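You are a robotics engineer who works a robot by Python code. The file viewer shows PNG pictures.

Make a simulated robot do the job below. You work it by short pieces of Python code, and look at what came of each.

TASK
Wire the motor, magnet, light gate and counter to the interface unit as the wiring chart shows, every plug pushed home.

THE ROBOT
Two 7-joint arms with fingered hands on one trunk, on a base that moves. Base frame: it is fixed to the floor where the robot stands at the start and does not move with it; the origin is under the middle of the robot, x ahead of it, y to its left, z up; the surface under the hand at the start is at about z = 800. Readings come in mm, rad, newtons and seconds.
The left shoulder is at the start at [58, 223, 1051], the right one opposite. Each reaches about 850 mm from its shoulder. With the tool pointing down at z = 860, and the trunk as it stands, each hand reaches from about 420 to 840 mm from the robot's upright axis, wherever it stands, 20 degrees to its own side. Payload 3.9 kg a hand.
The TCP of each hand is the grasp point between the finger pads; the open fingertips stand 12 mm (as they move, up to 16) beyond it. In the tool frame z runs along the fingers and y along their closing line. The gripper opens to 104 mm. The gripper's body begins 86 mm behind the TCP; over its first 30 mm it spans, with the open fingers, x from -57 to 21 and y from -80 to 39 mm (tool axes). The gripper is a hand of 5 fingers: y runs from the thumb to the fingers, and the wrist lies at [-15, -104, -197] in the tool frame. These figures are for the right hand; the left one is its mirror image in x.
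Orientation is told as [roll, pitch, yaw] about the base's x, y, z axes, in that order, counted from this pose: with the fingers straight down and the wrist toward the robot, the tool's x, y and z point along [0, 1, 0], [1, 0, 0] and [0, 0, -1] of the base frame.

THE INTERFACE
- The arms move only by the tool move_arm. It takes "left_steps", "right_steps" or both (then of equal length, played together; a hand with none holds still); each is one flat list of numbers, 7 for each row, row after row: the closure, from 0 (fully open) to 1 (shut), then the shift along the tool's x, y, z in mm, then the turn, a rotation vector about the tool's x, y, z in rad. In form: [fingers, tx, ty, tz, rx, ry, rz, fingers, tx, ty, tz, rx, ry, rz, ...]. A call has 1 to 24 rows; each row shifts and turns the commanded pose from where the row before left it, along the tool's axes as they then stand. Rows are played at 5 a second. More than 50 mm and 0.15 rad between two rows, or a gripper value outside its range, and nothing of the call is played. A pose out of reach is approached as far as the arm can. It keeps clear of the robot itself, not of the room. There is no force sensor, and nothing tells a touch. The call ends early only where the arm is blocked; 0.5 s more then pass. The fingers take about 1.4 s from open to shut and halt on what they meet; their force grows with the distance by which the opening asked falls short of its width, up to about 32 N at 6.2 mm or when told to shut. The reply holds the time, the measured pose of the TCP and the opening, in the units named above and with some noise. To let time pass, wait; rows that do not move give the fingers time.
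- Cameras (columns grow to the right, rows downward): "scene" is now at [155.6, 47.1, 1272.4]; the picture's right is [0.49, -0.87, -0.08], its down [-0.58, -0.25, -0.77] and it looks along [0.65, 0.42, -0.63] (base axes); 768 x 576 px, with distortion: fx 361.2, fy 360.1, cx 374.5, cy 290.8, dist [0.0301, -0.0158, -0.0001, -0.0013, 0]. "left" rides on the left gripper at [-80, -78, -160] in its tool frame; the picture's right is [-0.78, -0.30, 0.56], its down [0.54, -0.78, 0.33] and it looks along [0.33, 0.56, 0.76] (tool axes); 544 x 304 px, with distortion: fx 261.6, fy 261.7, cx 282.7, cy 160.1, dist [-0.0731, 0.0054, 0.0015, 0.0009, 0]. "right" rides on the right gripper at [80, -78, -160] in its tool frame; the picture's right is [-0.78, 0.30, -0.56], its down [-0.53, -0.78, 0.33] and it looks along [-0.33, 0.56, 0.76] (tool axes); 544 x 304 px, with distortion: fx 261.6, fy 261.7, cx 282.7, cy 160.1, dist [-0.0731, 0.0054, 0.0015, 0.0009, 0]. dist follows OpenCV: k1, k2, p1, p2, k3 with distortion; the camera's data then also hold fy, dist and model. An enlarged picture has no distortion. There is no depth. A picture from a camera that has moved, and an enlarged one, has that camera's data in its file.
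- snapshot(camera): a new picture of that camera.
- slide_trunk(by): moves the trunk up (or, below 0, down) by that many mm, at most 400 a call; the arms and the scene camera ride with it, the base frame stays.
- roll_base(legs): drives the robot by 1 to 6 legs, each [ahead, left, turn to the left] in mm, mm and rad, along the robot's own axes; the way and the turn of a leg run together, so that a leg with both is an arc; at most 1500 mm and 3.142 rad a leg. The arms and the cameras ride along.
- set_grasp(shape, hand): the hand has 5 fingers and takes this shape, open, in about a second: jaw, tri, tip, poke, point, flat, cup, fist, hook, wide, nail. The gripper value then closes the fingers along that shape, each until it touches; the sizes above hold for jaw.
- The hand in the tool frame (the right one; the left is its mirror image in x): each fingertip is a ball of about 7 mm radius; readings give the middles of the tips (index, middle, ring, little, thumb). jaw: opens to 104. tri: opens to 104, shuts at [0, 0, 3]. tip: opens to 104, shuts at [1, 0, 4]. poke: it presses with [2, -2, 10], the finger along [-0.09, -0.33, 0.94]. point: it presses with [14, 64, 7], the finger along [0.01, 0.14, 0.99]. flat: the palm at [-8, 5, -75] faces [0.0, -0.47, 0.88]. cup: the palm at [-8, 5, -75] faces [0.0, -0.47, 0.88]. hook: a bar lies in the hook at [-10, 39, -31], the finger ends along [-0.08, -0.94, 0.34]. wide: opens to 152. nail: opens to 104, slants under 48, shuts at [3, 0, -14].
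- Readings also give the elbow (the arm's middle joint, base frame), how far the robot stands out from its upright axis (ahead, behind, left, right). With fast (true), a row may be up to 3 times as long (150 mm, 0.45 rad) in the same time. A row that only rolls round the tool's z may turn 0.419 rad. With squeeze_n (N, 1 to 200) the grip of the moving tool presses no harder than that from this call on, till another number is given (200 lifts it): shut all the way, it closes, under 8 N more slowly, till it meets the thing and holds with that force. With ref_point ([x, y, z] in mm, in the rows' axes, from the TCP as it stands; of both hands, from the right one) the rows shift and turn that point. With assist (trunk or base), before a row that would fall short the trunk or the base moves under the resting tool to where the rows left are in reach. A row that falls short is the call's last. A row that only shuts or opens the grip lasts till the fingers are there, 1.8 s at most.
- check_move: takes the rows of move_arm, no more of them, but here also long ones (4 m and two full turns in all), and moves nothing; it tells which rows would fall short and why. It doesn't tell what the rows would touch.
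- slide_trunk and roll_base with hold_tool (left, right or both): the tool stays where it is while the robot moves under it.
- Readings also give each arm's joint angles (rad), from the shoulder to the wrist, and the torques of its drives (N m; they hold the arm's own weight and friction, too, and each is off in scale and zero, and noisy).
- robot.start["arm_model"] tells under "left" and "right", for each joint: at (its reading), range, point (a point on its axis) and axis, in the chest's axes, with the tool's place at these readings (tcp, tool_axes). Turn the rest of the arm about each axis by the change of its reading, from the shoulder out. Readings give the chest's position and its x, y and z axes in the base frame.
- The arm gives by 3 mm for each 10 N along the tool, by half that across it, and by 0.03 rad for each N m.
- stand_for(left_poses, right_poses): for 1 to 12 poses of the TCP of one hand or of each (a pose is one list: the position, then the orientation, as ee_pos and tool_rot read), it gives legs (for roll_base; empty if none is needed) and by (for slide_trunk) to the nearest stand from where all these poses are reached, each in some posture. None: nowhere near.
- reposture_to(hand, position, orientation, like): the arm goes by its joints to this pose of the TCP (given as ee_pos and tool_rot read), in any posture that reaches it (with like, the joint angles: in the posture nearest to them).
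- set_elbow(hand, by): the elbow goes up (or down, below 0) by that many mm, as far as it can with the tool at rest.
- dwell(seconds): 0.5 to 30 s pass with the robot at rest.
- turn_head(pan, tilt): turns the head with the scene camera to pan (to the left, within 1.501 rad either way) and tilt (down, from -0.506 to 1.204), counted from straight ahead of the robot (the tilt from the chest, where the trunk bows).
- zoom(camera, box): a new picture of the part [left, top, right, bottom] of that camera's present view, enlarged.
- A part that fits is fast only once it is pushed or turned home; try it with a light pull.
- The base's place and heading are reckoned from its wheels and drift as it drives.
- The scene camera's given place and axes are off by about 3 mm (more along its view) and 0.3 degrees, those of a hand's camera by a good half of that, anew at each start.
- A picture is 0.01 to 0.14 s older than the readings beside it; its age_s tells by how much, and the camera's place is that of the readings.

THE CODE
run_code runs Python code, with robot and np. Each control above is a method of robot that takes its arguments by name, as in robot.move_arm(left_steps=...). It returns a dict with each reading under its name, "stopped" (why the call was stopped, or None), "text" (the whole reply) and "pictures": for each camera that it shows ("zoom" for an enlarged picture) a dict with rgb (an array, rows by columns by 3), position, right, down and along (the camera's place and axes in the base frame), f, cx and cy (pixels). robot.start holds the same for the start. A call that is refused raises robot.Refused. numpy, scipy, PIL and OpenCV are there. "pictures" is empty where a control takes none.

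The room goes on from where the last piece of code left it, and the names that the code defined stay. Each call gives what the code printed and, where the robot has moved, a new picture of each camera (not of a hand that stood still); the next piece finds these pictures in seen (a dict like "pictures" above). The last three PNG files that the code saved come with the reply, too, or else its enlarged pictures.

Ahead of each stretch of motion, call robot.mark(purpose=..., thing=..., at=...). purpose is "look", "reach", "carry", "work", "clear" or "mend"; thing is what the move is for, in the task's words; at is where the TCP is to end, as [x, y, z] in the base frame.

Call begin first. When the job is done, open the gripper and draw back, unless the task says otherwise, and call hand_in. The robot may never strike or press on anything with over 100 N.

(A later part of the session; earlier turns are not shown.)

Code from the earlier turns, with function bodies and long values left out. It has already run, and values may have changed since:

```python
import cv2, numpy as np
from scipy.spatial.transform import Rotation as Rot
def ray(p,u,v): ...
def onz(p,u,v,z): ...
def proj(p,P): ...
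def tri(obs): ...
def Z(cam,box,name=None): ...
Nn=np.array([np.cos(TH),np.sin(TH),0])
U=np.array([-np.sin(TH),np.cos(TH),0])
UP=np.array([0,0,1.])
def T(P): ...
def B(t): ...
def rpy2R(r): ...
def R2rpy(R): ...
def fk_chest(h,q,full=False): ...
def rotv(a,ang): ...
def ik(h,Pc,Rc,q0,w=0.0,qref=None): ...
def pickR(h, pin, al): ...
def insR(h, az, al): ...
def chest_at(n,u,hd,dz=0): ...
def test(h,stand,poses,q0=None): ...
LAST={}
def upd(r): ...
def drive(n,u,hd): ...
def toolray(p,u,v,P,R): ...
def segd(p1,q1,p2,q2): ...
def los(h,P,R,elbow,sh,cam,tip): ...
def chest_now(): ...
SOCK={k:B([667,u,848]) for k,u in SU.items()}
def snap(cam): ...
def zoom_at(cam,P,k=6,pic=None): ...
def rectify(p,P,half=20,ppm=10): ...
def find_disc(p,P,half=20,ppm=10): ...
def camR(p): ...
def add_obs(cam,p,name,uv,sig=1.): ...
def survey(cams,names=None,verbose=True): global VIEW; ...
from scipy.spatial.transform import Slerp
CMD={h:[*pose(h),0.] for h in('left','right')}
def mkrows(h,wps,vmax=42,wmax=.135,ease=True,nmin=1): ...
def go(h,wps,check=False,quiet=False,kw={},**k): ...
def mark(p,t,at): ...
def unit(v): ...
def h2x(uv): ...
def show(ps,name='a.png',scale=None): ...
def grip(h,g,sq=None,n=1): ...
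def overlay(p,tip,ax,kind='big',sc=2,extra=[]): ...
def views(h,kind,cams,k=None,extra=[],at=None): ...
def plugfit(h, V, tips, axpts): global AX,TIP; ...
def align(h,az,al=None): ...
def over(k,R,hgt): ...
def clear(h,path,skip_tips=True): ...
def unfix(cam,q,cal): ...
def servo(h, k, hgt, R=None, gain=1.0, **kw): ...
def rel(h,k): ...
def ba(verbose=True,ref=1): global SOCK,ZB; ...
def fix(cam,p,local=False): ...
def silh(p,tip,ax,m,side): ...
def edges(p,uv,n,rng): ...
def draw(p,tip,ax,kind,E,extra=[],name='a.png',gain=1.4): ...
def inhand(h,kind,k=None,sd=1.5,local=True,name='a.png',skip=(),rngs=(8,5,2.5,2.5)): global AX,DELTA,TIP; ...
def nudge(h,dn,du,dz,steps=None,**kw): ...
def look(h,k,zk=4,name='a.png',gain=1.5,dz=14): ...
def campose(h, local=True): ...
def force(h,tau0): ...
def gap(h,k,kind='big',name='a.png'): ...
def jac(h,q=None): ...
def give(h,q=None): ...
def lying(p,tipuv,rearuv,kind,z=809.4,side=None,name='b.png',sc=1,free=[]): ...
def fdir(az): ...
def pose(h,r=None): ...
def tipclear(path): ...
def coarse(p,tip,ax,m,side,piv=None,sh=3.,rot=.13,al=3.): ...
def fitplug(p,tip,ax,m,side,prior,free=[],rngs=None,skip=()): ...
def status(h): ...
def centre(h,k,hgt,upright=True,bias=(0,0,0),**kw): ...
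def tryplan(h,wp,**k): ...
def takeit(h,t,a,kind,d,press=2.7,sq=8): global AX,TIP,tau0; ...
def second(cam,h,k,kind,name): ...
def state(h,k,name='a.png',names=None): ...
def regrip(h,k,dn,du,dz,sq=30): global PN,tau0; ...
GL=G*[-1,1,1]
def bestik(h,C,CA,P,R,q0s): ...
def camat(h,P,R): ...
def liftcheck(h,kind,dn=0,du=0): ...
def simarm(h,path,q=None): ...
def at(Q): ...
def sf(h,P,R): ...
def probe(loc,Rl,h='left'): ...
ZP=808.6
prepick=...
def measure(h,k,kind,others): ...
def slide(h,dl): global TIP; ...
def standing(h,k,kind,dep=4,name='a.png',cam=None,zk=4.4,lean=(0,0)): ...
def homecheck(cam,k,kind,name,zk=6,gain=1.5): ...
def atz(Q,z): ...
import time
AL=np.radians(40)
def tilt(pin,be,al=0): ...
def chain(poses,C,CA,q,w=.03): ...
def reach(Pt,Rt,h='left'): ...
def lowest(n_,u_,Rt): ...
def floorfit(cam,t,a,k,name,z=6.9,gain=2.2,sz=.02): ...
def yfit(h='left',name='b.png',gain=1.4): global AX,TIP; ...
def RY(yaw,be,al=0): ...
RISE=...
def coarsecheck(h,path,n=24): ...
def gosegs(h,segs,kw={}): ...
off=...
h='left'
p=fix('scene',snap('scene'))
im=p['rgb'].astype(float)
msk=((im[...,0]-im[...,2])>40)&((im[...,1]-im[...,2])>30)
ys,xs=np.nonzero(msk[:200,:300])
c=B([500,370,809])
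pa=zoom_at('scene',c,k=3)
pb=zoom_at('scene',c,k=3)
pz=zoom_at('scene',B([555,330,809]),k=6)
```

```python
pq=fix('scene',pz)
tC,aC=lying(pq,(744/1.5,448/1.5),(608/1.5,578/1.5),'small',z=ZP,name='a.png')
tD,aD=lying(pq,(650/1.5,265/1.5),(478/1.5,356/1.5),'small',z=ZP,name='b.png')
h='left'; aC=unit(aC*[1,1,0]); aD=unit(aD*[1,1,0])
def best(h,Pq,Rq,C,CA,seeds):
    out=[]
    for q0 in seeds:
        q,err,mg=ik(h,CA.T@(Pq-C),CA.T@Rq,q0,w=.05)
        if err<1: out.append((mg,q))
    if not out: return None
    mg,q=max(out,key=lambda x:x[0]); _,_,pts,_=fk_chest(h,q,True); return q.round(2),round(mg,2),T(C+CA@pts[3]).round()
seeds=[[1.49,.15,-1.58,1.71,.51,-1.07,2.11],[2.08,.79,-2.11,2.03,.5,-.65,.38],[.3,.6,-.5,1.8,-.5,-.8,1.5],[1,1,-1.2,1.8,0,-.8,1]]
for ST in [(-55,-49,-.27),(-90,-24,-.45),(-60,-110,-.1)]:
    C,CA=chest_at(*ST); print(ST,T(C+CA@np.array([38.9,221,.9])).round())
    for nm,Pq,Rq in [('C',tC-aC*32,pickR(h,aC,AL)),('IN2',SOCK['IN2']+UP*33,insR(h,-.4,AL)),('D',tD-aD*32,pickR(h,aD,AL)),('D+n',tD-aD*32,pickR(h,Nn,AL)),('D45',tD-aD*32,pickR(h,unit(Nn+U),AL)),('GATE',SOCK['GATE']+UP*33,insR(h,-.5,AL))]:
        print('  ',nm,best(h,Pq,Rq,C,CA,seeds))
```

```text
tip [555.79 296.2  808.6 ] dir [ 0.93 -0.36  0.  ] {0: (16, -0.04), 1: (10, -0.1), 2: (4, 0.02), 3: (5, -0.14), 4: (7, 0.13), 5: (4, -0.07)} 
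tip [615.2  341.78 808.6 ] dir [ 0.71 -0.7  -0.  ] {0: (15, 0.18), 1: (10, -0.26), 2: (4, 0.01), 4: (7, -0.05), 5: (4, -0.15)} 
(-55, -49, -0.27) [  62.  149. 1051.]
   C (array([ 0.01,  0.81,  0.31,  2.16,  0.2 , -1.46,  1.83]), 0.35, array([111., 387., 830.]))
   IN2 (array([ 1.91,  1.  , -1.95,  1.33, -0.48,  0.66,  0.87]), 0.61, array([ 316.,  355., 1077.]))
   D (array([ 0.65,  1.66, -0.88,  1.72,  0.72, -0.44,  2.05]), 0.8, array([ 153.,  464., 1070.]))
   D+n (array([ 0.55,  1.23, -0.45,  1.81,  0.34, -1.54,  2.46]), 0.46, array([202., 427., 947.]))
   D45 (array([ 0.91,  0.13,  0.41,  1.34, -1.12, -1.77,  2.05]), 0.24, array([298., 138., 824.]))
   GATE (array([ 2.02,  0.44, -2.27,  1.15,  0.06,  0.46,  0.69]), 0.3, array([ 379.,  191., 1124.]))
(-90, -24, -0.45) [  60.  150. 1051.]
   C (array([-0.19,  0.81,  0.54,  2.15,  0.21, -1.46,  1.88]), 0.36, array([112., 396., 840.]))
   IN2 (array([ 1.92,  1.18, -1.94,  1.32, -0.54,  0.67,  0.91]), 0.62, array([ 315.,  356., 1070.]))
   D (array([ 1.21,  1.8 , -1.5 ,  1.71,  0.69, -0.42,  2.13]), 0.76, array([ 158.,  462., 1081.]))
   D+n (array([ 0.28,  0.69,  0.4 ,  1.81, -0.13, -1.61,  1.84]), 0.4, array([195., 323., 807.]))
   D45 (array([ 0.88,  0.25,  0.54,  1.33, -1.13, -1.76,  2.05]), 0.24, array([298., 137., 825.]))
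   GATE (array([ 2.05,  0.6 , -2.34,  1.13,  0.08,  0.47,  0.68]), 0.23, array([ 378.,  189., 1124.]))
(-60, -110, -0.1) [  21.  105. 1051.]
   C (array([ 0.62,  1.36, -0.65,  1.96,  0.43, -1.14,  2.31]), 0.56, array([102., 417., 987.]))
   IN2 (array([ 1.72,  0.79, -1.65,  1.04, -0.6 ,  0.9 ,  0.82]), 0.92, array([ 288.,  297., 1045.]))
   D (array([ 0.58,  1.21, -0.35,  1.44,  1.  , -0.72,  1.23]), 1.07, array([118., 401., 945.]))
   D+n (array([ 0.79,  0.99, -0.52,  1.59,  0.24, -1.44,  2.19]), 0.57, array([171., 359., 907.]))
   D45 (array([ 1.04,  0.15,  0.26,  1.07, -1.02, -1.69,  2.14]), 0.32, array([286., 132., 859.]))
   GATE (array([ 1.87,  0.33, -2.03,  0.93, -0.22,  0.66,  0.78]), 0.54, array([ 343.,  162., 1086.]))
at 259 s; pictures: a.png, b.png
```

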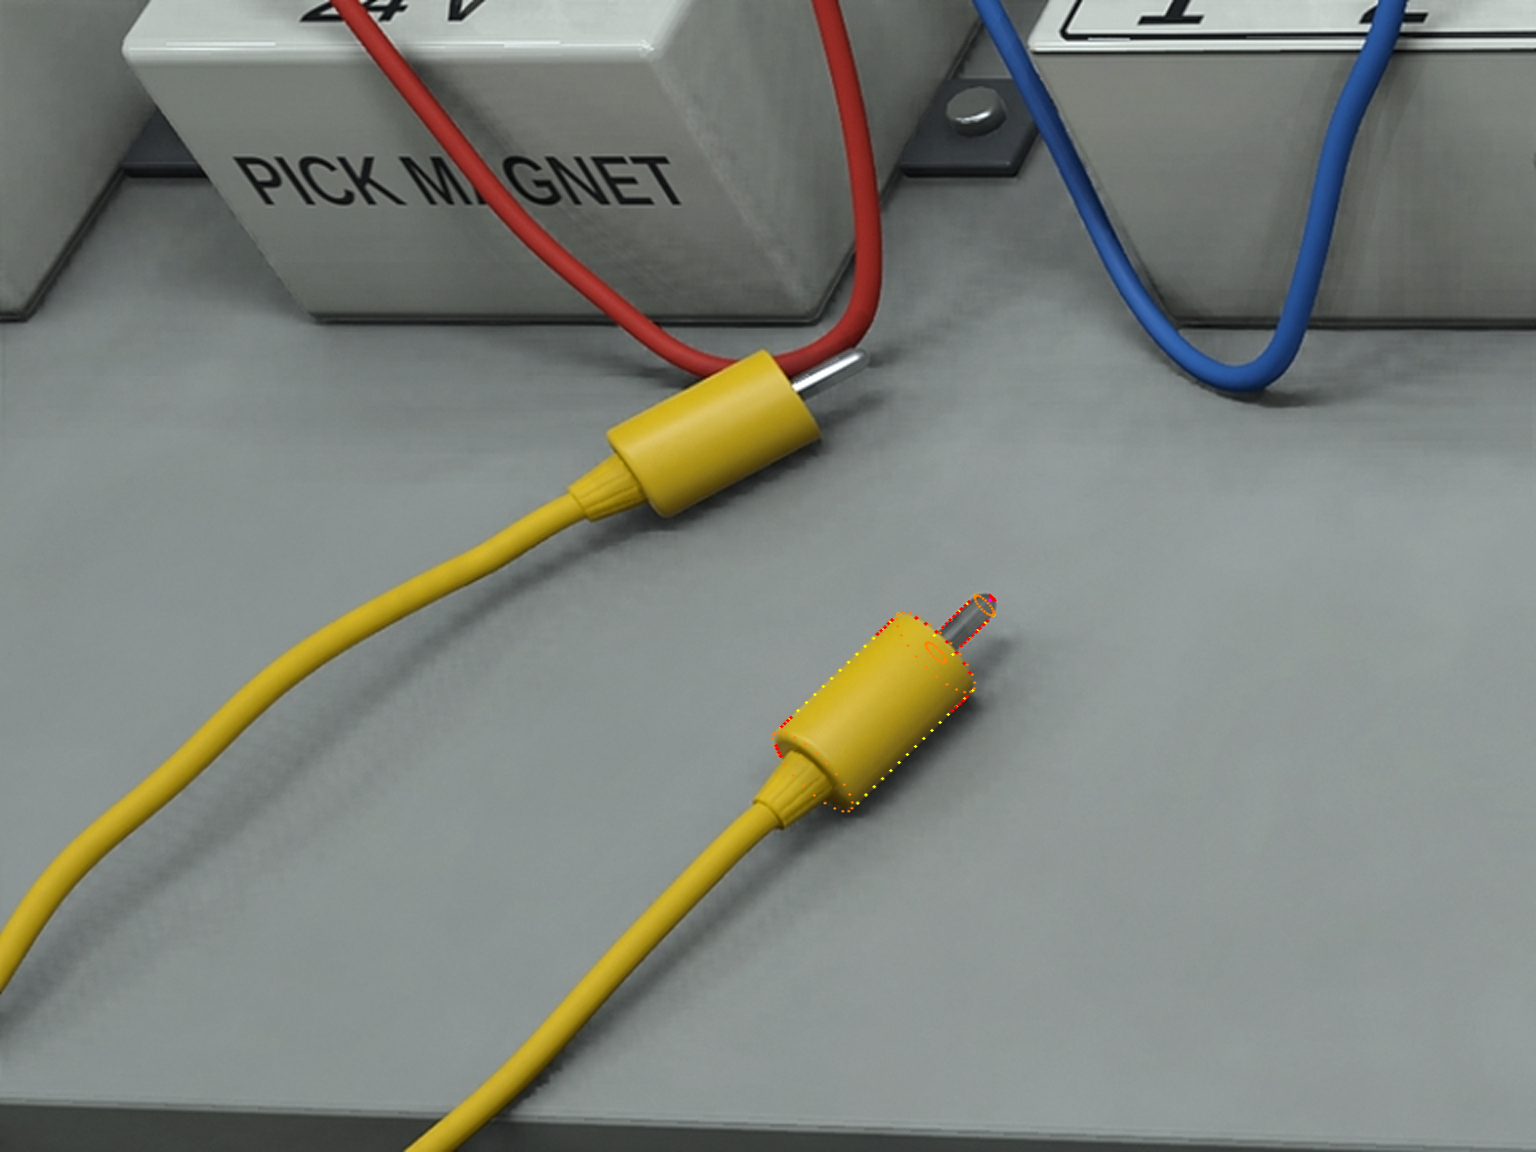

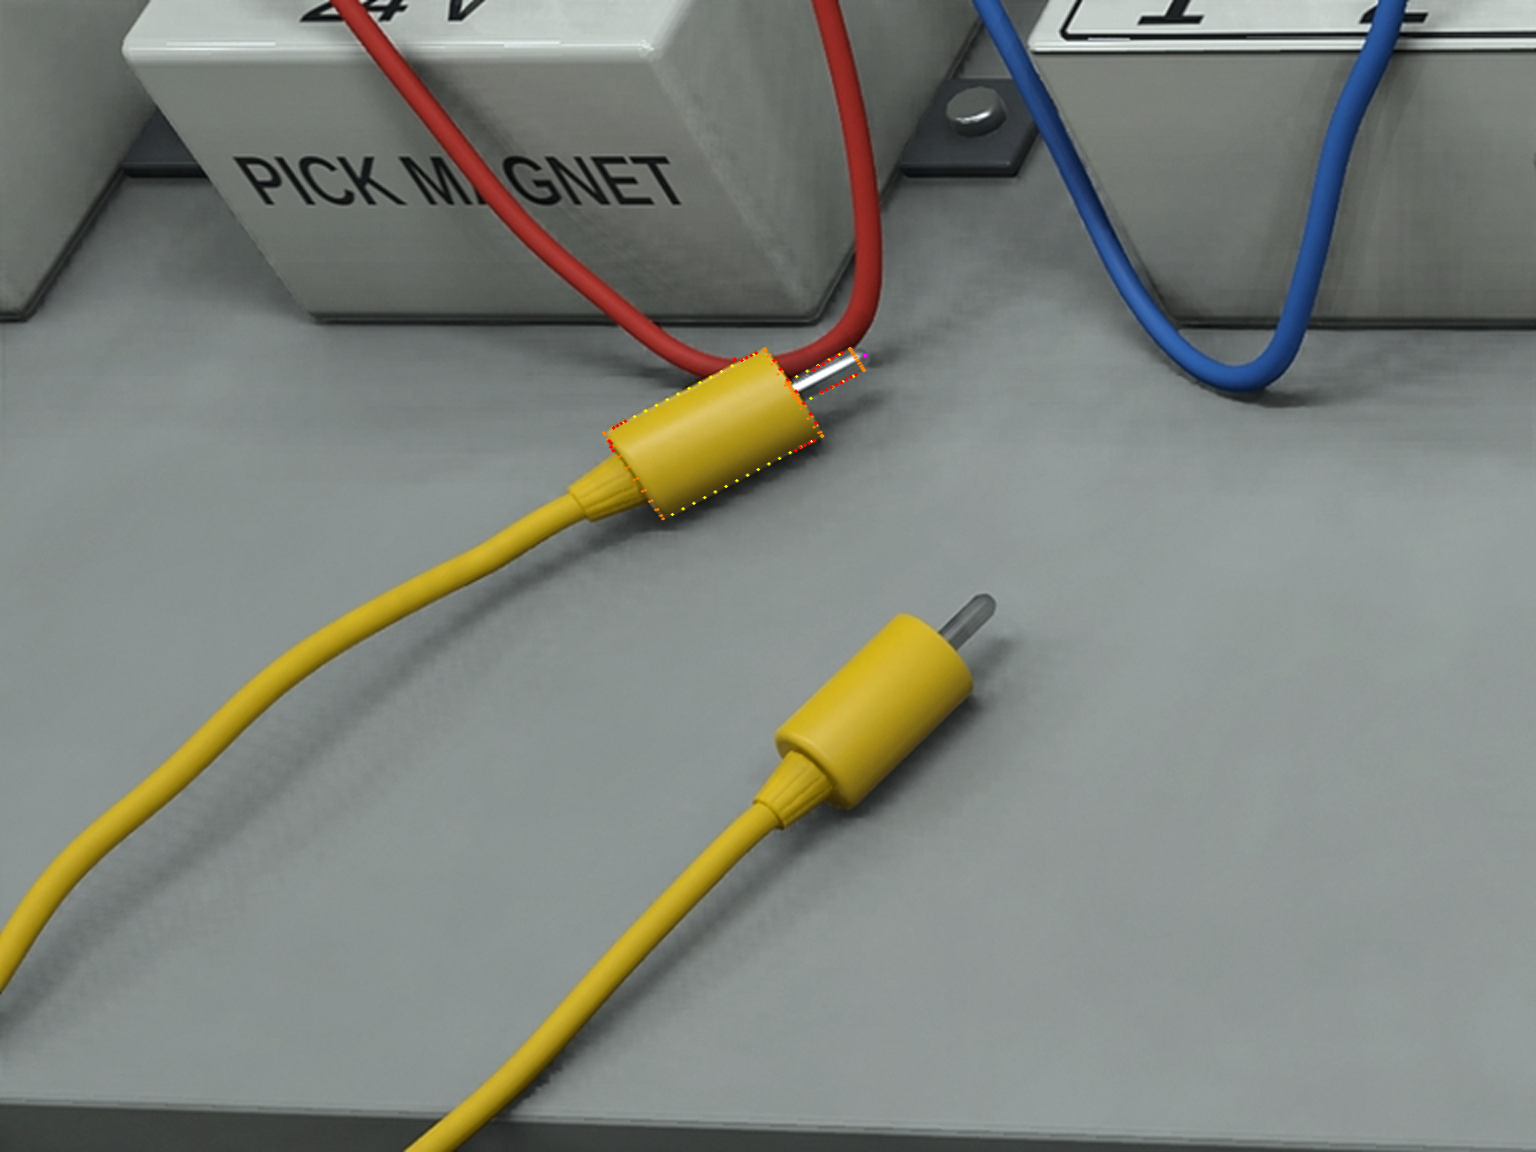

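```python
h='left'
Rp=pickR(h,aC,AL); tgt=tC-aC*33-Rp@GL
mark('mend','yellow plug on the bench',tgt)
r=upd(robot.roll_base(legs=[drive(-60,-110,-.1)])); STAND=6
upd(robot.turn_head(pan=0.3,tilt=0.65))
for hh in ('left','right'): CMD[hh]=[*pose(hh),CMD[hh][2]]; status(hh)
survey(['scene','right'],['OUT2','OUT4','IN1','IN2','IN3','GATE']); ba()
pz=zoom_at('scene',B([555,330,809]),k=6); pq=fix('scene',pz)
tC,aC=lying(pq,proj(pq,tC),proj(pq,tC-aC*43),'small',z=ZP,name='a.png')
```

```text
left tcp [ 409.8   586.53 1385.22] off cmd [0. 0. 0.] rot off [0. 0. 0.] w 0.0 q [-0.69  1.84  2.03  1.27  0.44 -1.22  0.32] elbow [ 125.  406. 1132.]
right tcp [ 347.74 -525.7   973.83] off cmd [0. 0. 0.] rot off [0. 0. 0.] w 24.0 q [ 1.12  1.64 -0.79  1.83 -0.98  0.96 -2.87] elbow [ -65. -664. 1073.]
scene OUT2 [665.96 229.17 848.01] 8.51 68 0.33
scene OUT4 [665.78 152.12 848.01] 8.5 90 0.06
scene IN1 [665.66  96.78 848.01] 8.51 90 0.07
scene IN2 [665.61  58.2  848.01] 8.5 90 0.05
scene IN3 [665.55  19.66 848.01] 8.47 90 0.09
scene GATE [ 665.13 -157.77  848.01] 8.54 90 0.05
right OUT2 [665.13 228.55 848.01] 8.37 90 0.09
right OUT4 [664.77 151.23 848.01] 8.32 90 0.08
right IN1 [664.48  95.64 848.01] 8.34 90 0.08
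right IN2 [664.22  56.88 848.01] 8.38 78 0.18
right IN3 [664.05  18.21 848.01] 8.34 90 0.09
right GATE [ 662.82 -159.6   848.01] 8.4 75 0.29
scene [ 0.82 -1.4  -6.28 -2.76 -3.61  1.38] sd [0.34 0.66 0.31 1.03 0.51 0.41]
right [ 1.34 -0.51 -2.14  0.34 -0.7  -0.13] sd [0.19 0.2  0.27 0.59 0.4  0.46]
left [1.2  0.81 2.37 0.03 0.78 1.24] sd [0.22 0.23 0.25 0.65 0.63 0.45]
row [665.69   8.53 847.98] [0.21 0.51 0.2 ] u [ 560.54  405.57  265.56  226.57  187.54  148.55   92.53   53.52   14.57  -24.43 -164.58 -319.55]
(58, 'left') 1 off [ 0.2  -0.18 -0.    0.31  0.34 -0.09] maxres 0.0
(60, 'right') 1 off [ 0.03 -0.09 -0.01  0.54  0.07  0.55] maxres 0.01
(60, 'scene') 5 off [-0.01  0.04  0.03 -0.14 -0.06 -0.  ] maxres 0.06
(61, 'right') 6 off [ 0.02 -0.07 -0.04  0.19  0.29 -0.69] maxres 0.07
(61, 'scene') 6 off [-0.01 -0.   -0.02  0.05 -0.02  0.14] maxres 0.04
tip [555.58 296.22 808.6 ] dir [ 0.93 -0.36  0.  ] {0: (16, -0.15), 1: (10, -0.13), 2: (4, -0.06), 3: (5, -0.05), 4: (7, 0.13), 5: (4, 0.1)}
at 263 s; pictures: scene, right, left, a.png
```

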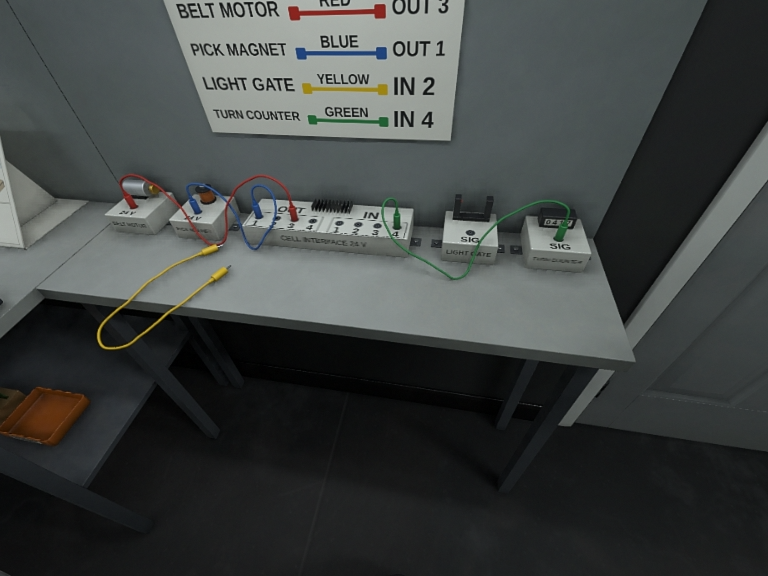

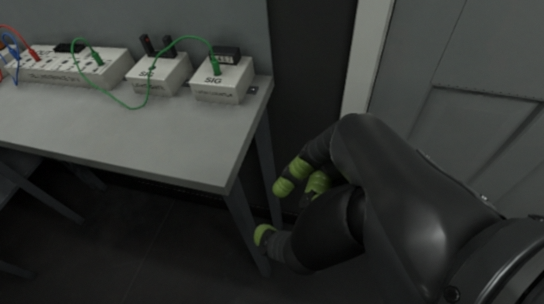

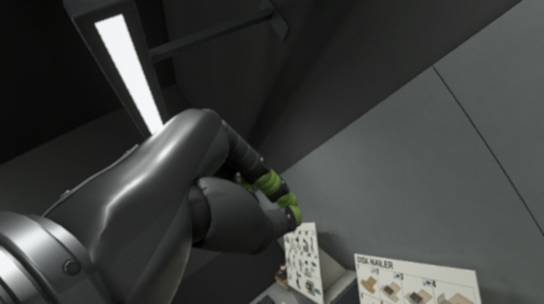

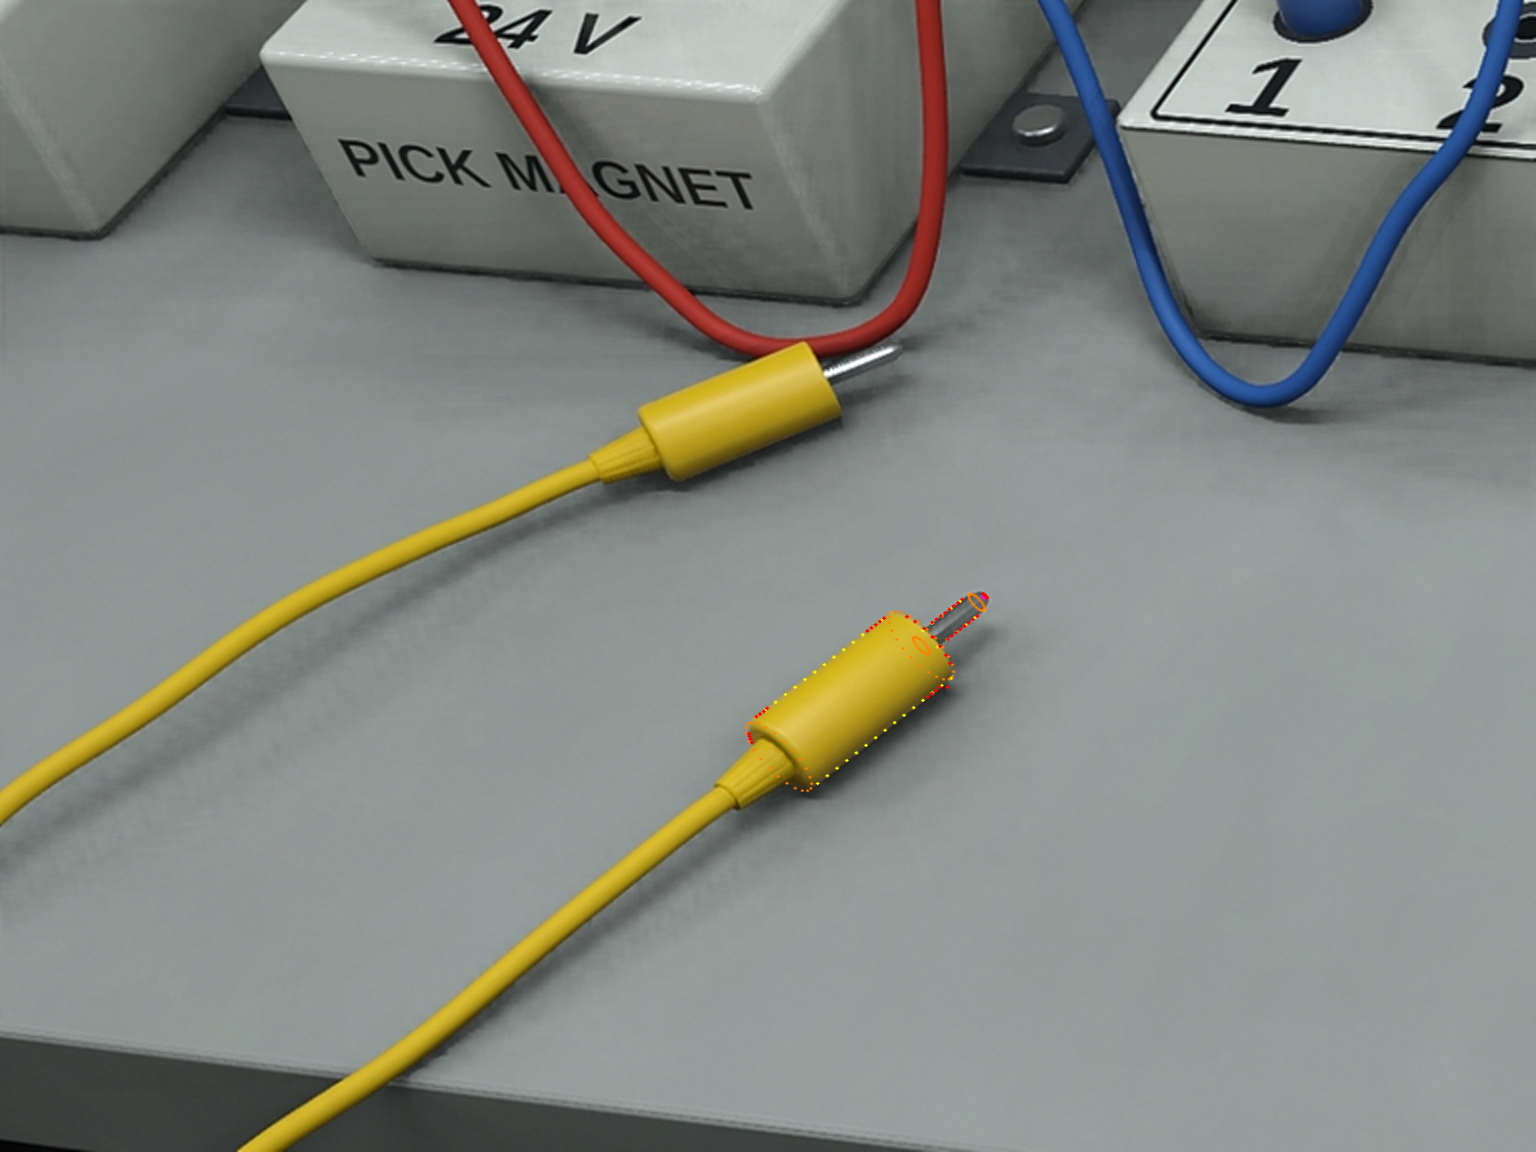

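```python
h='left'; aC=unit(aC*[1,1,0]); P,R,g=CMD[h]
Rp=pickR(h,aC,AL); tgt=tC-aC*33-Rp@GL; S=Slerp([0,1],Rot.from_matrix([R,Rp]))
APP=[(B([500,450,1080]),S(.55).as_matrix(),.77),(tgt+UP*70-aC*25,Rp,.77),(tgt+UP*9,Rp,.77)]
def halfturn(R0_,R1_,h='left'):
    # rotation from R0_ to R1_ in the direction that swings the pin toward the right
    v=Rot.from_matrix(R1_@R0_.T).as_rotvec(); pinl=np.array([-np.cos(AL),0,np.sin(AL)])
    if (rotv(unit(v),np.linalg.norm(v)/2)@R0_@pinl)@U>0: v=unit(v)*(np.linalg.norm(v)-2*np.pi)
    print('turn',np.linalg.norm(v)); return lambda s: Rot.from_rotvec(v*s).as_matrix()@R0_
Ri=insR(h,-.4,AL); Pi=SOCK['IN2']+UP*45; F=halfturn(Rp,Ri)
CAR=[(tgt+UP*12,Rp,1),(tgt+B([15,-25,60]),F(.2),1),(B([575,200,900]),F(.5),1),(B([605,105,910]),F(.8),1),(Pi,Ri,1)]
rows,path=mkrows(h,APP+CAR,vmax=45); coarsecheck(h,path); print(clear(h,path[-25:]))
tryplan(h,APP,vmax=45)
```

```text
turn 3.161166920230196
39 [[420, 579, 1363], [451, 547, 1282], [464, 529, 1242], [485, 492, 1164], [499, 453, 1086], [502, 430, 1048], [494, 369, 974], [495, 323, 899], [509, 315, 854], [524, 308, 840], [531, 297, 860], [535, 290, 867], [544, 274, 878], [549, 263, 883], [560, 237, 892], [571, 209, 898], [576, 196, 901], [583, 168, 905], [589, 139, 908], [593, 125, 909], [607, 103, 910], [630, 83, 905], [644, 73, 901], [667, 60, 893]]
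left hand would fall short: row 20, 21, 22, 23, 24 (row 20: joint 7 at its end (1 is at the shoulder); short by 10.0 mm and 0.087 rad; another posture of the arm reaches the last pose; with assist the robot looks for a place from which the rows are in reach)
(10.0, 0, 0, (445, 740, -402, 640, 0, 802.4))
16 rows (65.3, 12, 3, (445, 740, -402, 640, 0, 802.4))
at 263 s; pictures: scene
```

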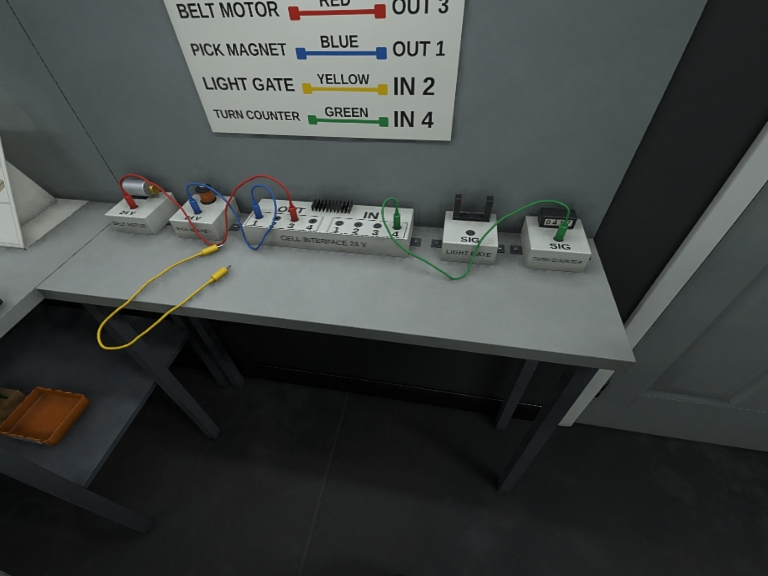

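```python
C,CA=chest_now(); q=np.array(LAST['left_joint angles'])
def follow(h,path,q,w=0.,every=4):
    for j,(Pq,Rq,g) in enumerate(path):
        q,err,mg=ik(h,CA.T@(Pq-C),CA.T@Rq,q,w=w)
        if j%every==0 or j==len(path)-1:
            _,_,pts,_=fk_chest(h,q,True); print(j,T(Pq).round(),q.round(2),'err %.0f mg %.2f'%(err,mg),'elbow',T(C+CA@pts[3]).round())
    return q
follow(h,path,q)
Ph=tgt+UP*100-aC*30
ql=best(h,Ph,Rp,C,CA,seeds); print(ql)
for s_ in np.linspace(0,1,9):
    qq=q+(ql[0]-q)*s_; Pq,Rq,pts,_=fk_chest(h,qq,True); print(T(C+CA@Pq).round(),T(C+CA@pts[3]).round(),T(C+CA@pts[5]).round())
save=list(CMD[h]); CMD[h]=[Ph,Rp,.77]; rows2,path2=mkrows(h,APP[1:]+CAR,vmax=45); CMD[h]=save
follow(h,path2,ql[0])
```

```text
0 [ 420.  579. 1363.] [-0.74  1.81  2.02  1.32  0.45 -1.24  0.41] err 0 mg 0.41 elbow [ 120.  409. 1121.]
4 [ 476.  511. 1203.] [-1.02  1.64  1.89  1.65  0.55 -1.37  1.04] err 0 mg 0.13 elbow [  90.  423. 1078.]
8 [ 502.  430. 1048.] [-1.15  1.56  1.65  1.88  0.65 -1.36  1.62] err 0 mg 0.00 elbow [  70.  428. 1062.]
12 [495. 323. 899.] [-1.15  1.56  1.25  2.08  0.64 -1.2   2.24] err 0 mg 0.00 elbow [  71.  428. 1054.]
16 [527. 304. 852.] [-1.11  1.65  0.98  2.01  0.34 -0.96  2.35] err 0 mg 0.04 elbow [  96.  423. 1058.]
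20 [544. 274. 878.] [-1.12  1.63  0.97  2.   -0.02 -0.71  2.16] err 0 mg 0.03 elbow [  89.  425. 1055.]
24 [566. 223. 895.] [-1.15  1.69  0.98  1.92 -0.44 -0.43  2.13] err 0 mg 0.00 elbow [ 110.  419. 1060.]
28 [583. 168. 905.] [-1.15  1.8   1.    1.79 -1.37 -0.2   2.66] err 0 mg 0.00 elbow [ 143.  407. 1069.]
32 [599. 113. 910.] [-0.67  2.52 -0.02  1.62 -1.61 -0.85  3.  ] err 21 mg 0.00 elbow [ 246.  272. 1220.]
36 [644.  73. 901.] [-0.83  2.57  0.06  1.25 -2.05 -0.93  3.  ] err 97 mg 0.00 elbow [ 277.  254. 1189.]
38 [667.  60. 893.] [-0.92  2.57  0.09  1.07 -2.21 -0.98  3.  ] err 141 mg 0.00 elbow [ 288.  252. 1168.]
(array([ 0.82,  1.6 , -0.69,  2.08,  0.71, -1.18,  2.24]), 0.43, array([  67.,  429., 1063.]))
[ 408.  586. 1386.] [ 123.  406. 1131.] [ 250.  429. 1405.]
[ 429.  554. 1378.] [ 109.  410. 1133.] [ 267.  401. 1392.]
[ 453.  528. 1347.] [  95.  414. 1131.] [ 286.  381. 1364.]
[ 478.  506. 1297.] [  83.  418. 1125.] [ 305.  366. 1324.]
[ 500.  483. 1231.] [  74.  422. 1115.] [ 322.  355. 1275.]
[ 515.  455. 1153.] [  68.  425. 1103.] [ 334.  342. 1220.]
[ 521.  419. 1071.] [  64.  427. 1089.] [ 340.  325. 1162.]
[515. 374. 988.] [  64.  428. 1075.] [ 338.  302. 1105.]
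[494. 323. 910.] [  67.  429. 1063.] [ 328.  274. 1052.]
0 [498. 320. 888.] [ 0.79  1.58 -0.72  2.07  0.65 -1.15  2.28] err 0 mg 0.44 elbow [  72.  428. 1056.]
4 [527. 304. 852.] [ 0.73  1.48 -0.79  2.01  0.35 -1.    2.23] err 0 mg 0.51 elbow [  88.  423. 1027.]
8 [542. 277. 876.] [ 0.71  1.51 -0.82  2.01  0.06 -0.74  2.06] err 0 mg 0.51 elbow [  82.  425. 1034.]
12 [562. 233. 893.] [ 0.75  1.45 -0.82  1.94 -0.17 -0.45  1.81] err 0 mg 0.57 elbow [  93.  422. 1019.]
16 [580. 183. 903.] [ 0.99  1.37 -1.    1.82 -0.15 -0.11  1.39] err 0 mg 0.69 elbow [ 119.  413. 1008.]
20 [591. 130. 909.] [ 1.55  1.28 -1.55  1.69 -0.28  0.19  1.22] err 0 mg 0.82 elbow [ 163.  398. 1035.]
24 [621.  90. 908.] [ 1.69  1.07 -1.64  1.43 -0.49  0.55  1.1 ] err 0 mg 0.92 elbow [ 221.  361. 1048.]
28 [667.  60. 893.] [ 1.72  0.78 -1.64  1.02 -0.6   0.92  0.83] err 0 mg 0.92 elbow [ 286.  293. 1052.]
at 263 s; pictures: none, as the robot has not moved
```

```python
h='left'
print(R2rpy(pose(h)[1]),LAST['left_tool_rot'])
Ph=tgt+UP*80-aC*25
mark('reach','yellow plug for IN 2',tgt)
r=upd(robot.reposture_to(hand='left',position=[float(x) for x in Ph],orientation=[float(x) for x in R2rpy(Rp)],like=[.78,1.55,-.7,2.07,.65,-1.15,2.27]))
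CMD[h]=[*pose(h),1.]; status(h)
P,R,g=CMD[h]
go(h,[(tgt+UP*40-aC*10,Rp,.77),(tgt+UP*9,Rp,.77)],vmax=25,kw=dict(squeeze_n=8))
tC,aC,d=prepick(h,tC,aC,'small',back=33.5)
```

```text
[ 0.   -1.    1.25] [0.003, -0.996, 1.247]
left tcp [499.63 319.55 891.01] off cmd [0. 0. 0.] rot off [0. 0. 0.] w 0.0 q [ 0.45  1.56 -0.38  2.06  0.64 -1.16  2.27] elbow [  74.  429. 1055.]
left tcp [521.86 309.64 820.36] off cmd [-0.88 -0.48  0.68] rot off [-2. -3. -2.] w 22.6 q [ 0.44  1.34 -0.43  1.97  0.45 -1.16  2.24] elbow [ 94. 417. 982.]
plug tip [556.48 298.2  808.59] dir [ 0.93 -0.37  0.  ] {0: (14, 0.12), 1: (10, 0.13), 2: (4, -0.1), 3: (5, -0.14), 4: (7, 0.12), 5: (4, -0.04)}
grasp point - pinch [ 1.38  2.82 -9.72]
at 270 s; pictures: scene, left, a.png
```

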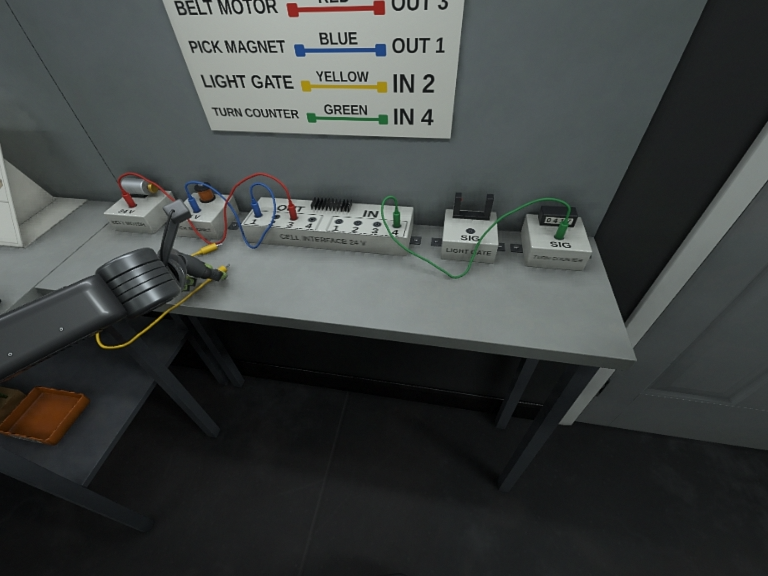

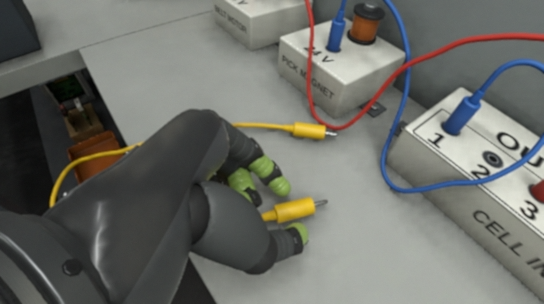

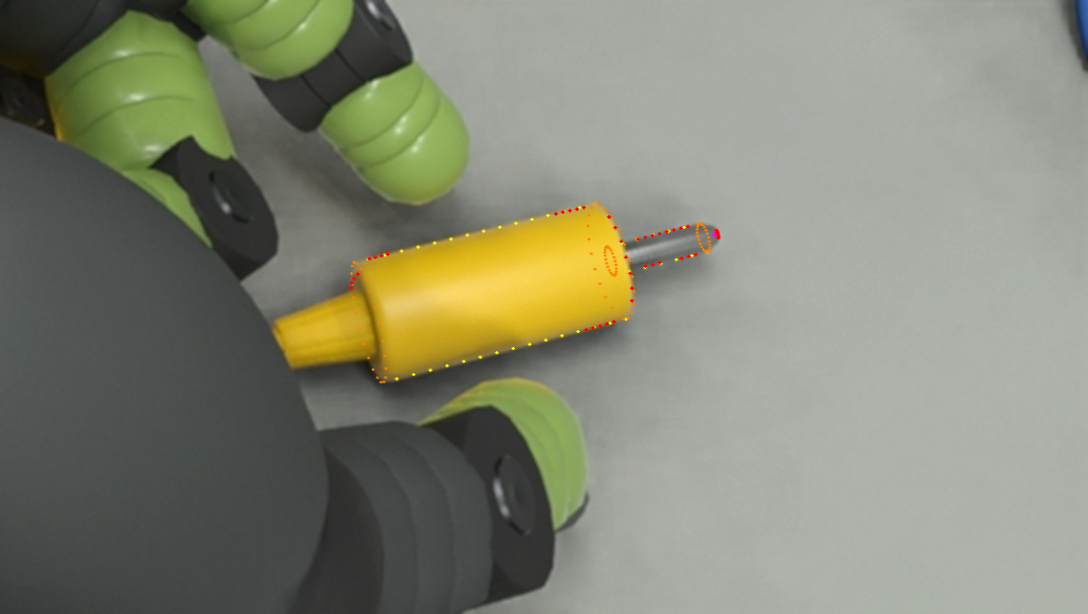

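```python
h='left'; P,R,g=CMD[h]
def carry(h,k,az,mids,hgt=10,lift=10):
    P,R,g=CMD[h]; Ri=align(h,az); Pi=over(k,Ri,hgt); F=halfturn(R,Ri)
    return [(P+UP*lift,R,1)]+[(B(p_),F(s_),1) for p_,s_ in mids]+[(Pi,Ri,1)]
Pm,Rm=pose(h); TIP=np.array([-25.,-1,26.5]); AX=unit(np.array([-np.cos(AL),0,np.sin(AL)]))
MID=[([545,290,865],.15),([575,215,895],.5),([612,115,915],.85)]
wp=carry(h,'IN2',-.4,MID); rows,path=mkrows(h,wp,vmax=45); coarsecheck(h,path); print(clear(h,path[3:]),tipclear(path[4:-1]))
d=d+aC*1.0
takeit(h,tC,aC,'small',d,press=2.0,sq=9)
```

```text
turn 3.1611669202301957
25 [[523, 310, 836], [528, 306, 849], [536, 299, 858], [544, 292, 864], [549, 285, 869], [553, 277, 874], [557, 269, 878], [560, 260, 882], [563, 251, 885], [566, 241, 888], [569, 231, 891], [573, 221, 893], [580, 200, 899], [583, 188, 903], [587, 177, 906], [590, 164, 909], [594, 152, 911], [599, 139, 913], [605, 126, 915], [613, 113, 915], [624, 99, 912], [638, 84, 906], [655, 68, 898], [662, 61, 894]]
every row is in reach
(33.7, 21, 0, (700, 732, 85, 160, 0, 866)) (13.1, 19, (630, 733, -60, 305, 0, 848.6))
pinch [526.91 309.87 810.04] F [ 3.18  0.27 -7.05]
left tcp [524.11 311.78 812.6 ] off cmd [-0.69 -0.55  4.64] rot off [ 2. -8. -1.] w 4.1 q [ 0.43  1.32 -0.43  1.94  0.42 -1.14  2.24] elbow [ 96. 415. 973.]
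[[-1.0, 12.4, 5.2], [8.9, -3.0, -48.2], [25.4, -6.7, -56.1], [36.3, -8.8, -62.1], [-0.7, -13.6, 3.4]]
TIP [-23.88  -2.02  25.41] slant 40.4 side -1.4 tip to pinch 31.2 axis off pinch [ 0.75 -0.65  0.85] {0: (13, 0.37), 1: (10, -0.13), 2: (4, -0.13), 3: (5, 0.0), 4: (7, -0.03), 5: (4, -0.01)}
at 271 s; pictures: scene, left, b.png
```

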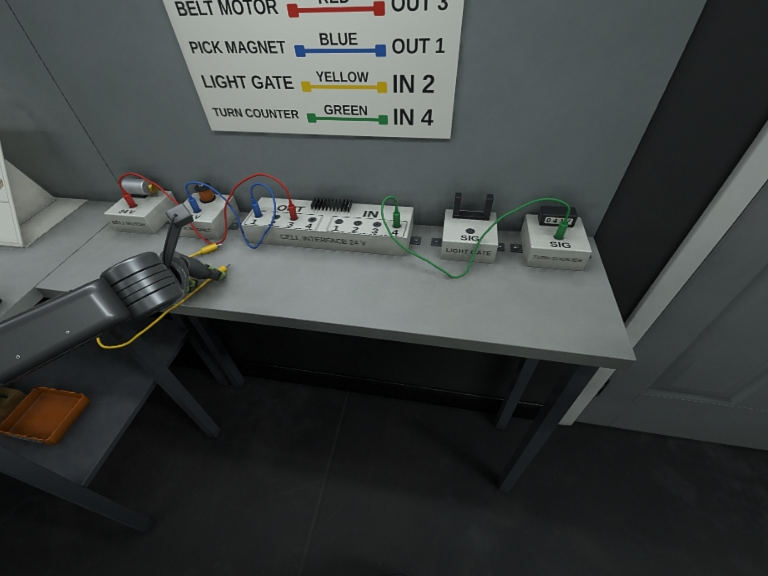

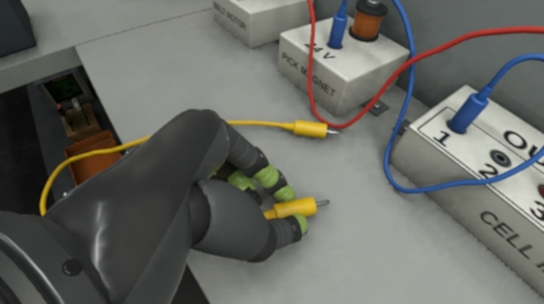

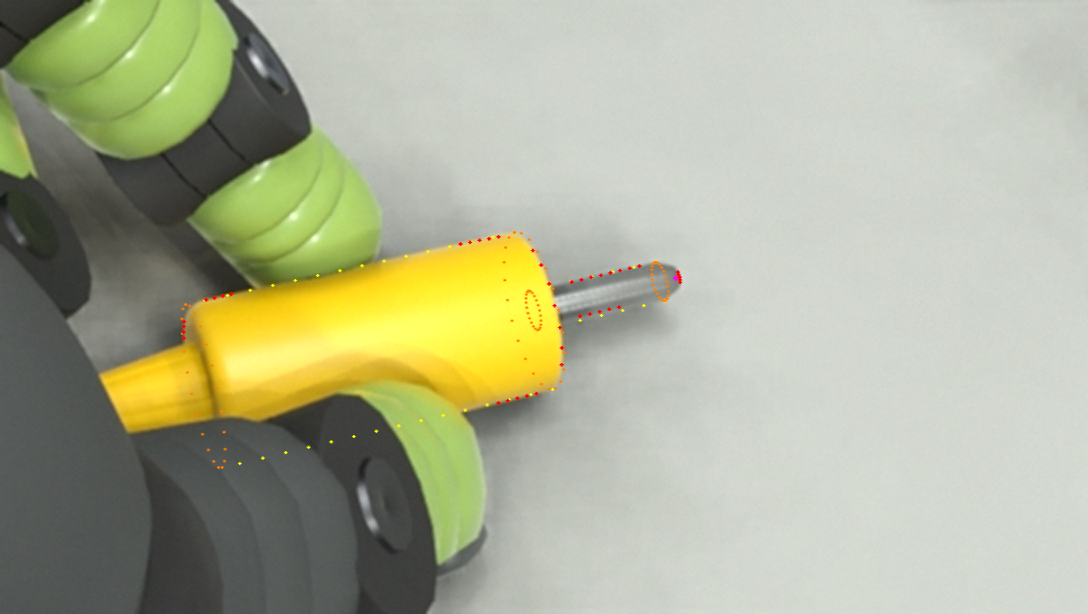

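```python
h='left'; k='IN2'; P,R,g=CMD[h]
MID=[([535,290,862],.13),([552,215,895],.5),([600,110,918],.86)]
mark('carry','yellow plug to IN 2',over(k,align(h,-.4),10))
go(h,[(P+UP*4.5,R,1),(P+UP*13,R,1)],vmax=4.6,ease=False,quiet=True)
inhand(h,'small',sd=2.5,name='c.png')
wp=carry(h,k,-.4,MID,lift=8,hgt=11)
if LAST['left_fingertips'][0][1]-LAST['left_fingertips'][4][1]>20 and tryplan(h,wp,vmax=45,wmax=.147):
    go(h,wp,vmax=45,wmax=.147,kw=dict(squeeze_n=6.5))
    measure(h,k,'small',['right'])
```

```text
TIP [-23.14  -3.21  24.14] slant 40.0 side -2.3 tip to pinch 30.3 axis off pinch [ 0.88 -1.32  0.97] {0: (16, 0.38), 1: (10, 0.41), 2: (4, -0.18), 3: (5, -0.06), 4: (7, -0.06), 5: (4, -0.35)}
turn 3.1323087424148754
23 rows (35.9, 0, 0, (445, 740, -402, 640, 0, 802.4)) 
left tcp [661.21  56.16 895.34] off cmd [-1.24 -3.93  3.09] rot off [-6. -3. -1.] w 9.0 q [ 1.39  0.74 -0.94  1.04 -1.12  1.11  1.04] elbow [286. 283. 980.]
(62, 'left') 4 off [-0.2   0.86 -0.41 -0.45 -0.38  0.42] maxres 0.07
(62, 'right') 5 off [ 0.06  0.24  0.11 -1.23  0.21  0.26] maxres 0.13
TIP [-23.8   -0.63  24.14] slant 39.5 side 2.0 tip to pinch 30.7 axis off pinch [ 1.16 -0.83  1.45] {0: (16, 0.49), 1: (10, -0.89), 2: (4, -0.24), 3: (5, -0.06), 4: (7, 0.08), 5: (4, 0.12)}
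tip-socket (local) [-1.56 -5.34 14.1 ] lean [-2.12 -4.25] delta [0.6  0.74 0.51]
at 278 s; pictures: scene, left, c.png, a.png, b.png
```

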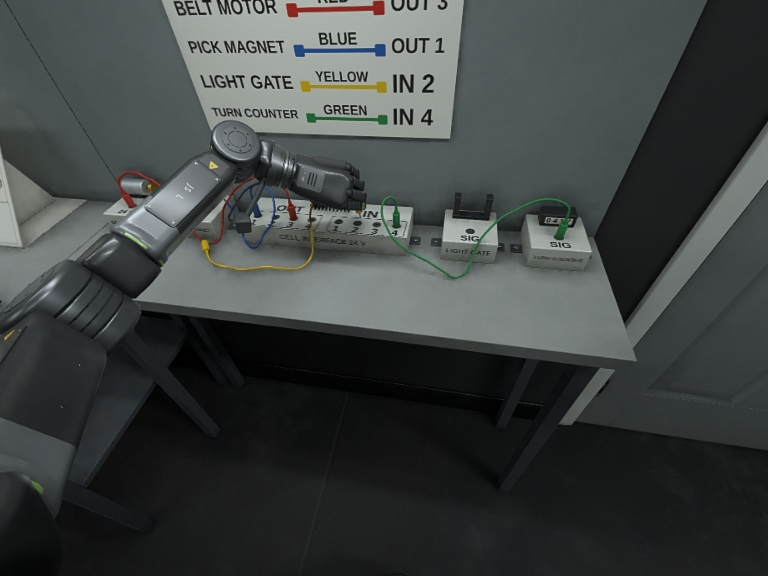

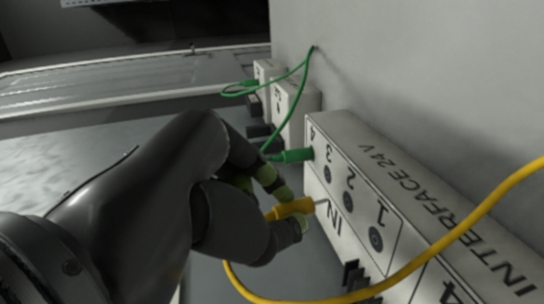

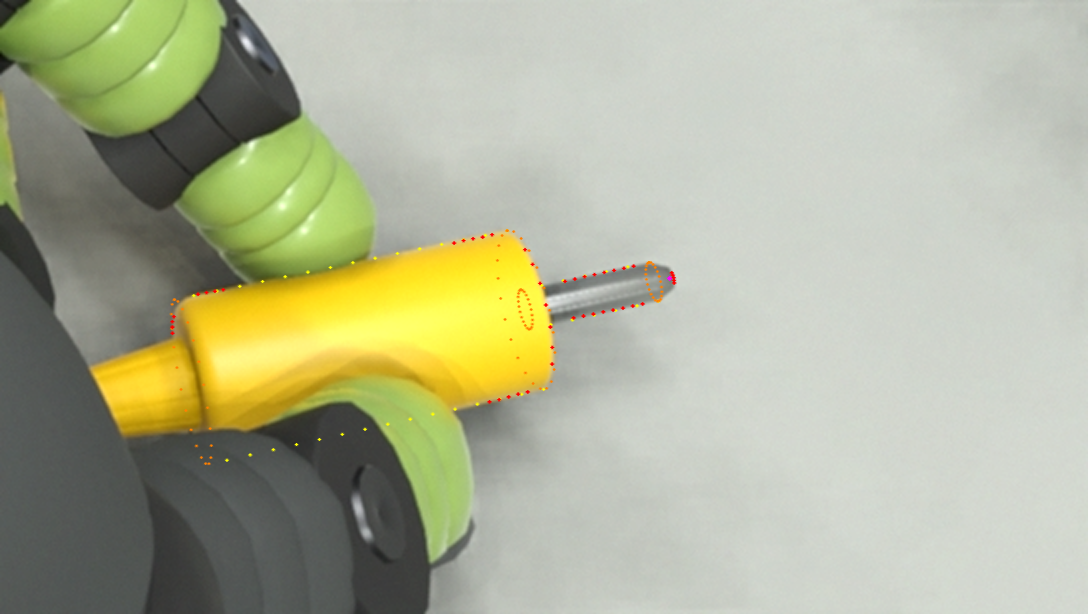

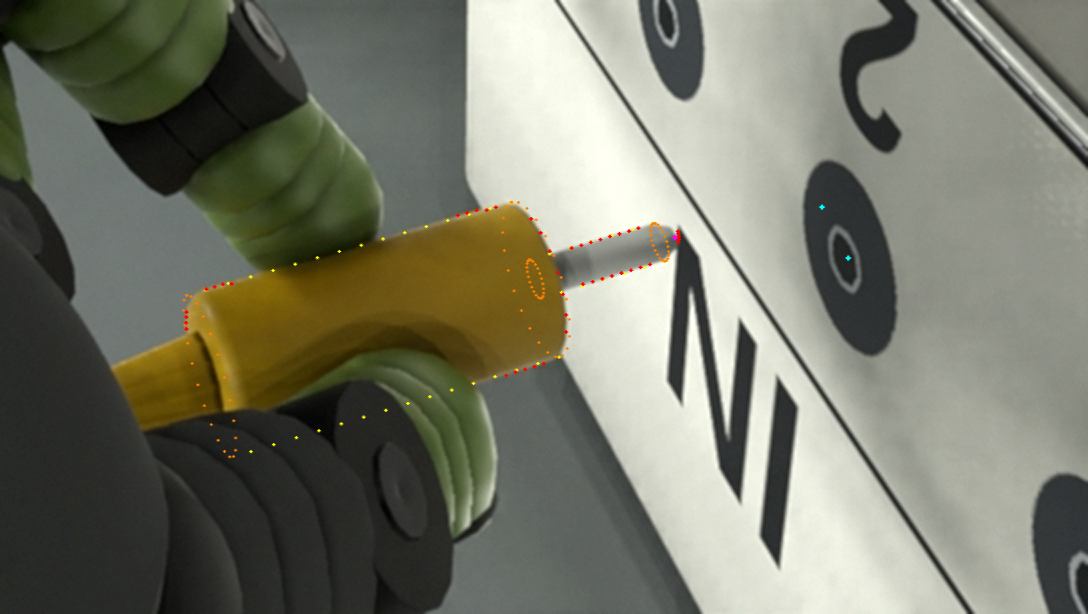

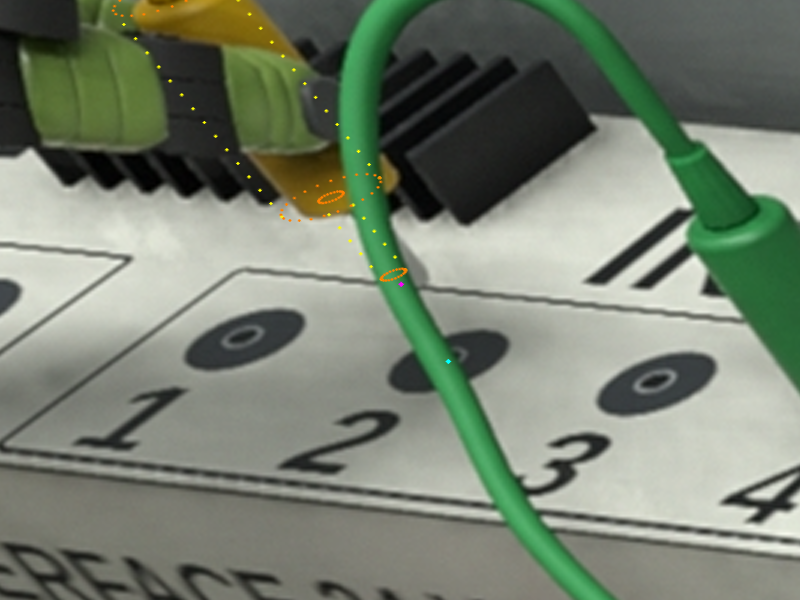

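```python
h='left'; k='IN2'
survey(['left','right','scene'],['OUT4','IN1','IN2','IN3','GATE'],verbose=False); ba(False)
inhand(h,'small',k,sd=2.5); slide(h,2.2); P,R=pose(h); print('tip-socket',T(P+R@TIP+DELTA-SOCK[k]))
second('right',h,k,'small','b.png'); second('scene',h,k,'small','c.png')
```

```text
(63, 'right') 5 off [ 0.35  0.27  0.02 -1.1   0.03  0.05] maxres 0.1
(63, 'scene') 5 off [ 0.09  0.05 -0.06 -0.12  0.24  0.07] maxres 0.06
TIP [-23.89  -0.81  23.78] slant 39.6 side 2.1 tip to pinch 30.5 axis off pinch [ 0.92 -1.03  1.17] {0: (16, 0.52), 1: (10, -0.83), 2: (4, -0.14), 3: (5, -0.02), 4: (7, 0.04), 5: (4, 0.08)}
tip-socket (local) [-1.7  -5.18 14.17] lean [-2.09 -4.33] delta [0.58 0.62 0.44]
tip-socket [-0.3  -6.7  13.41]
at 278 s; pictures: a.png, b.png, c.png
```

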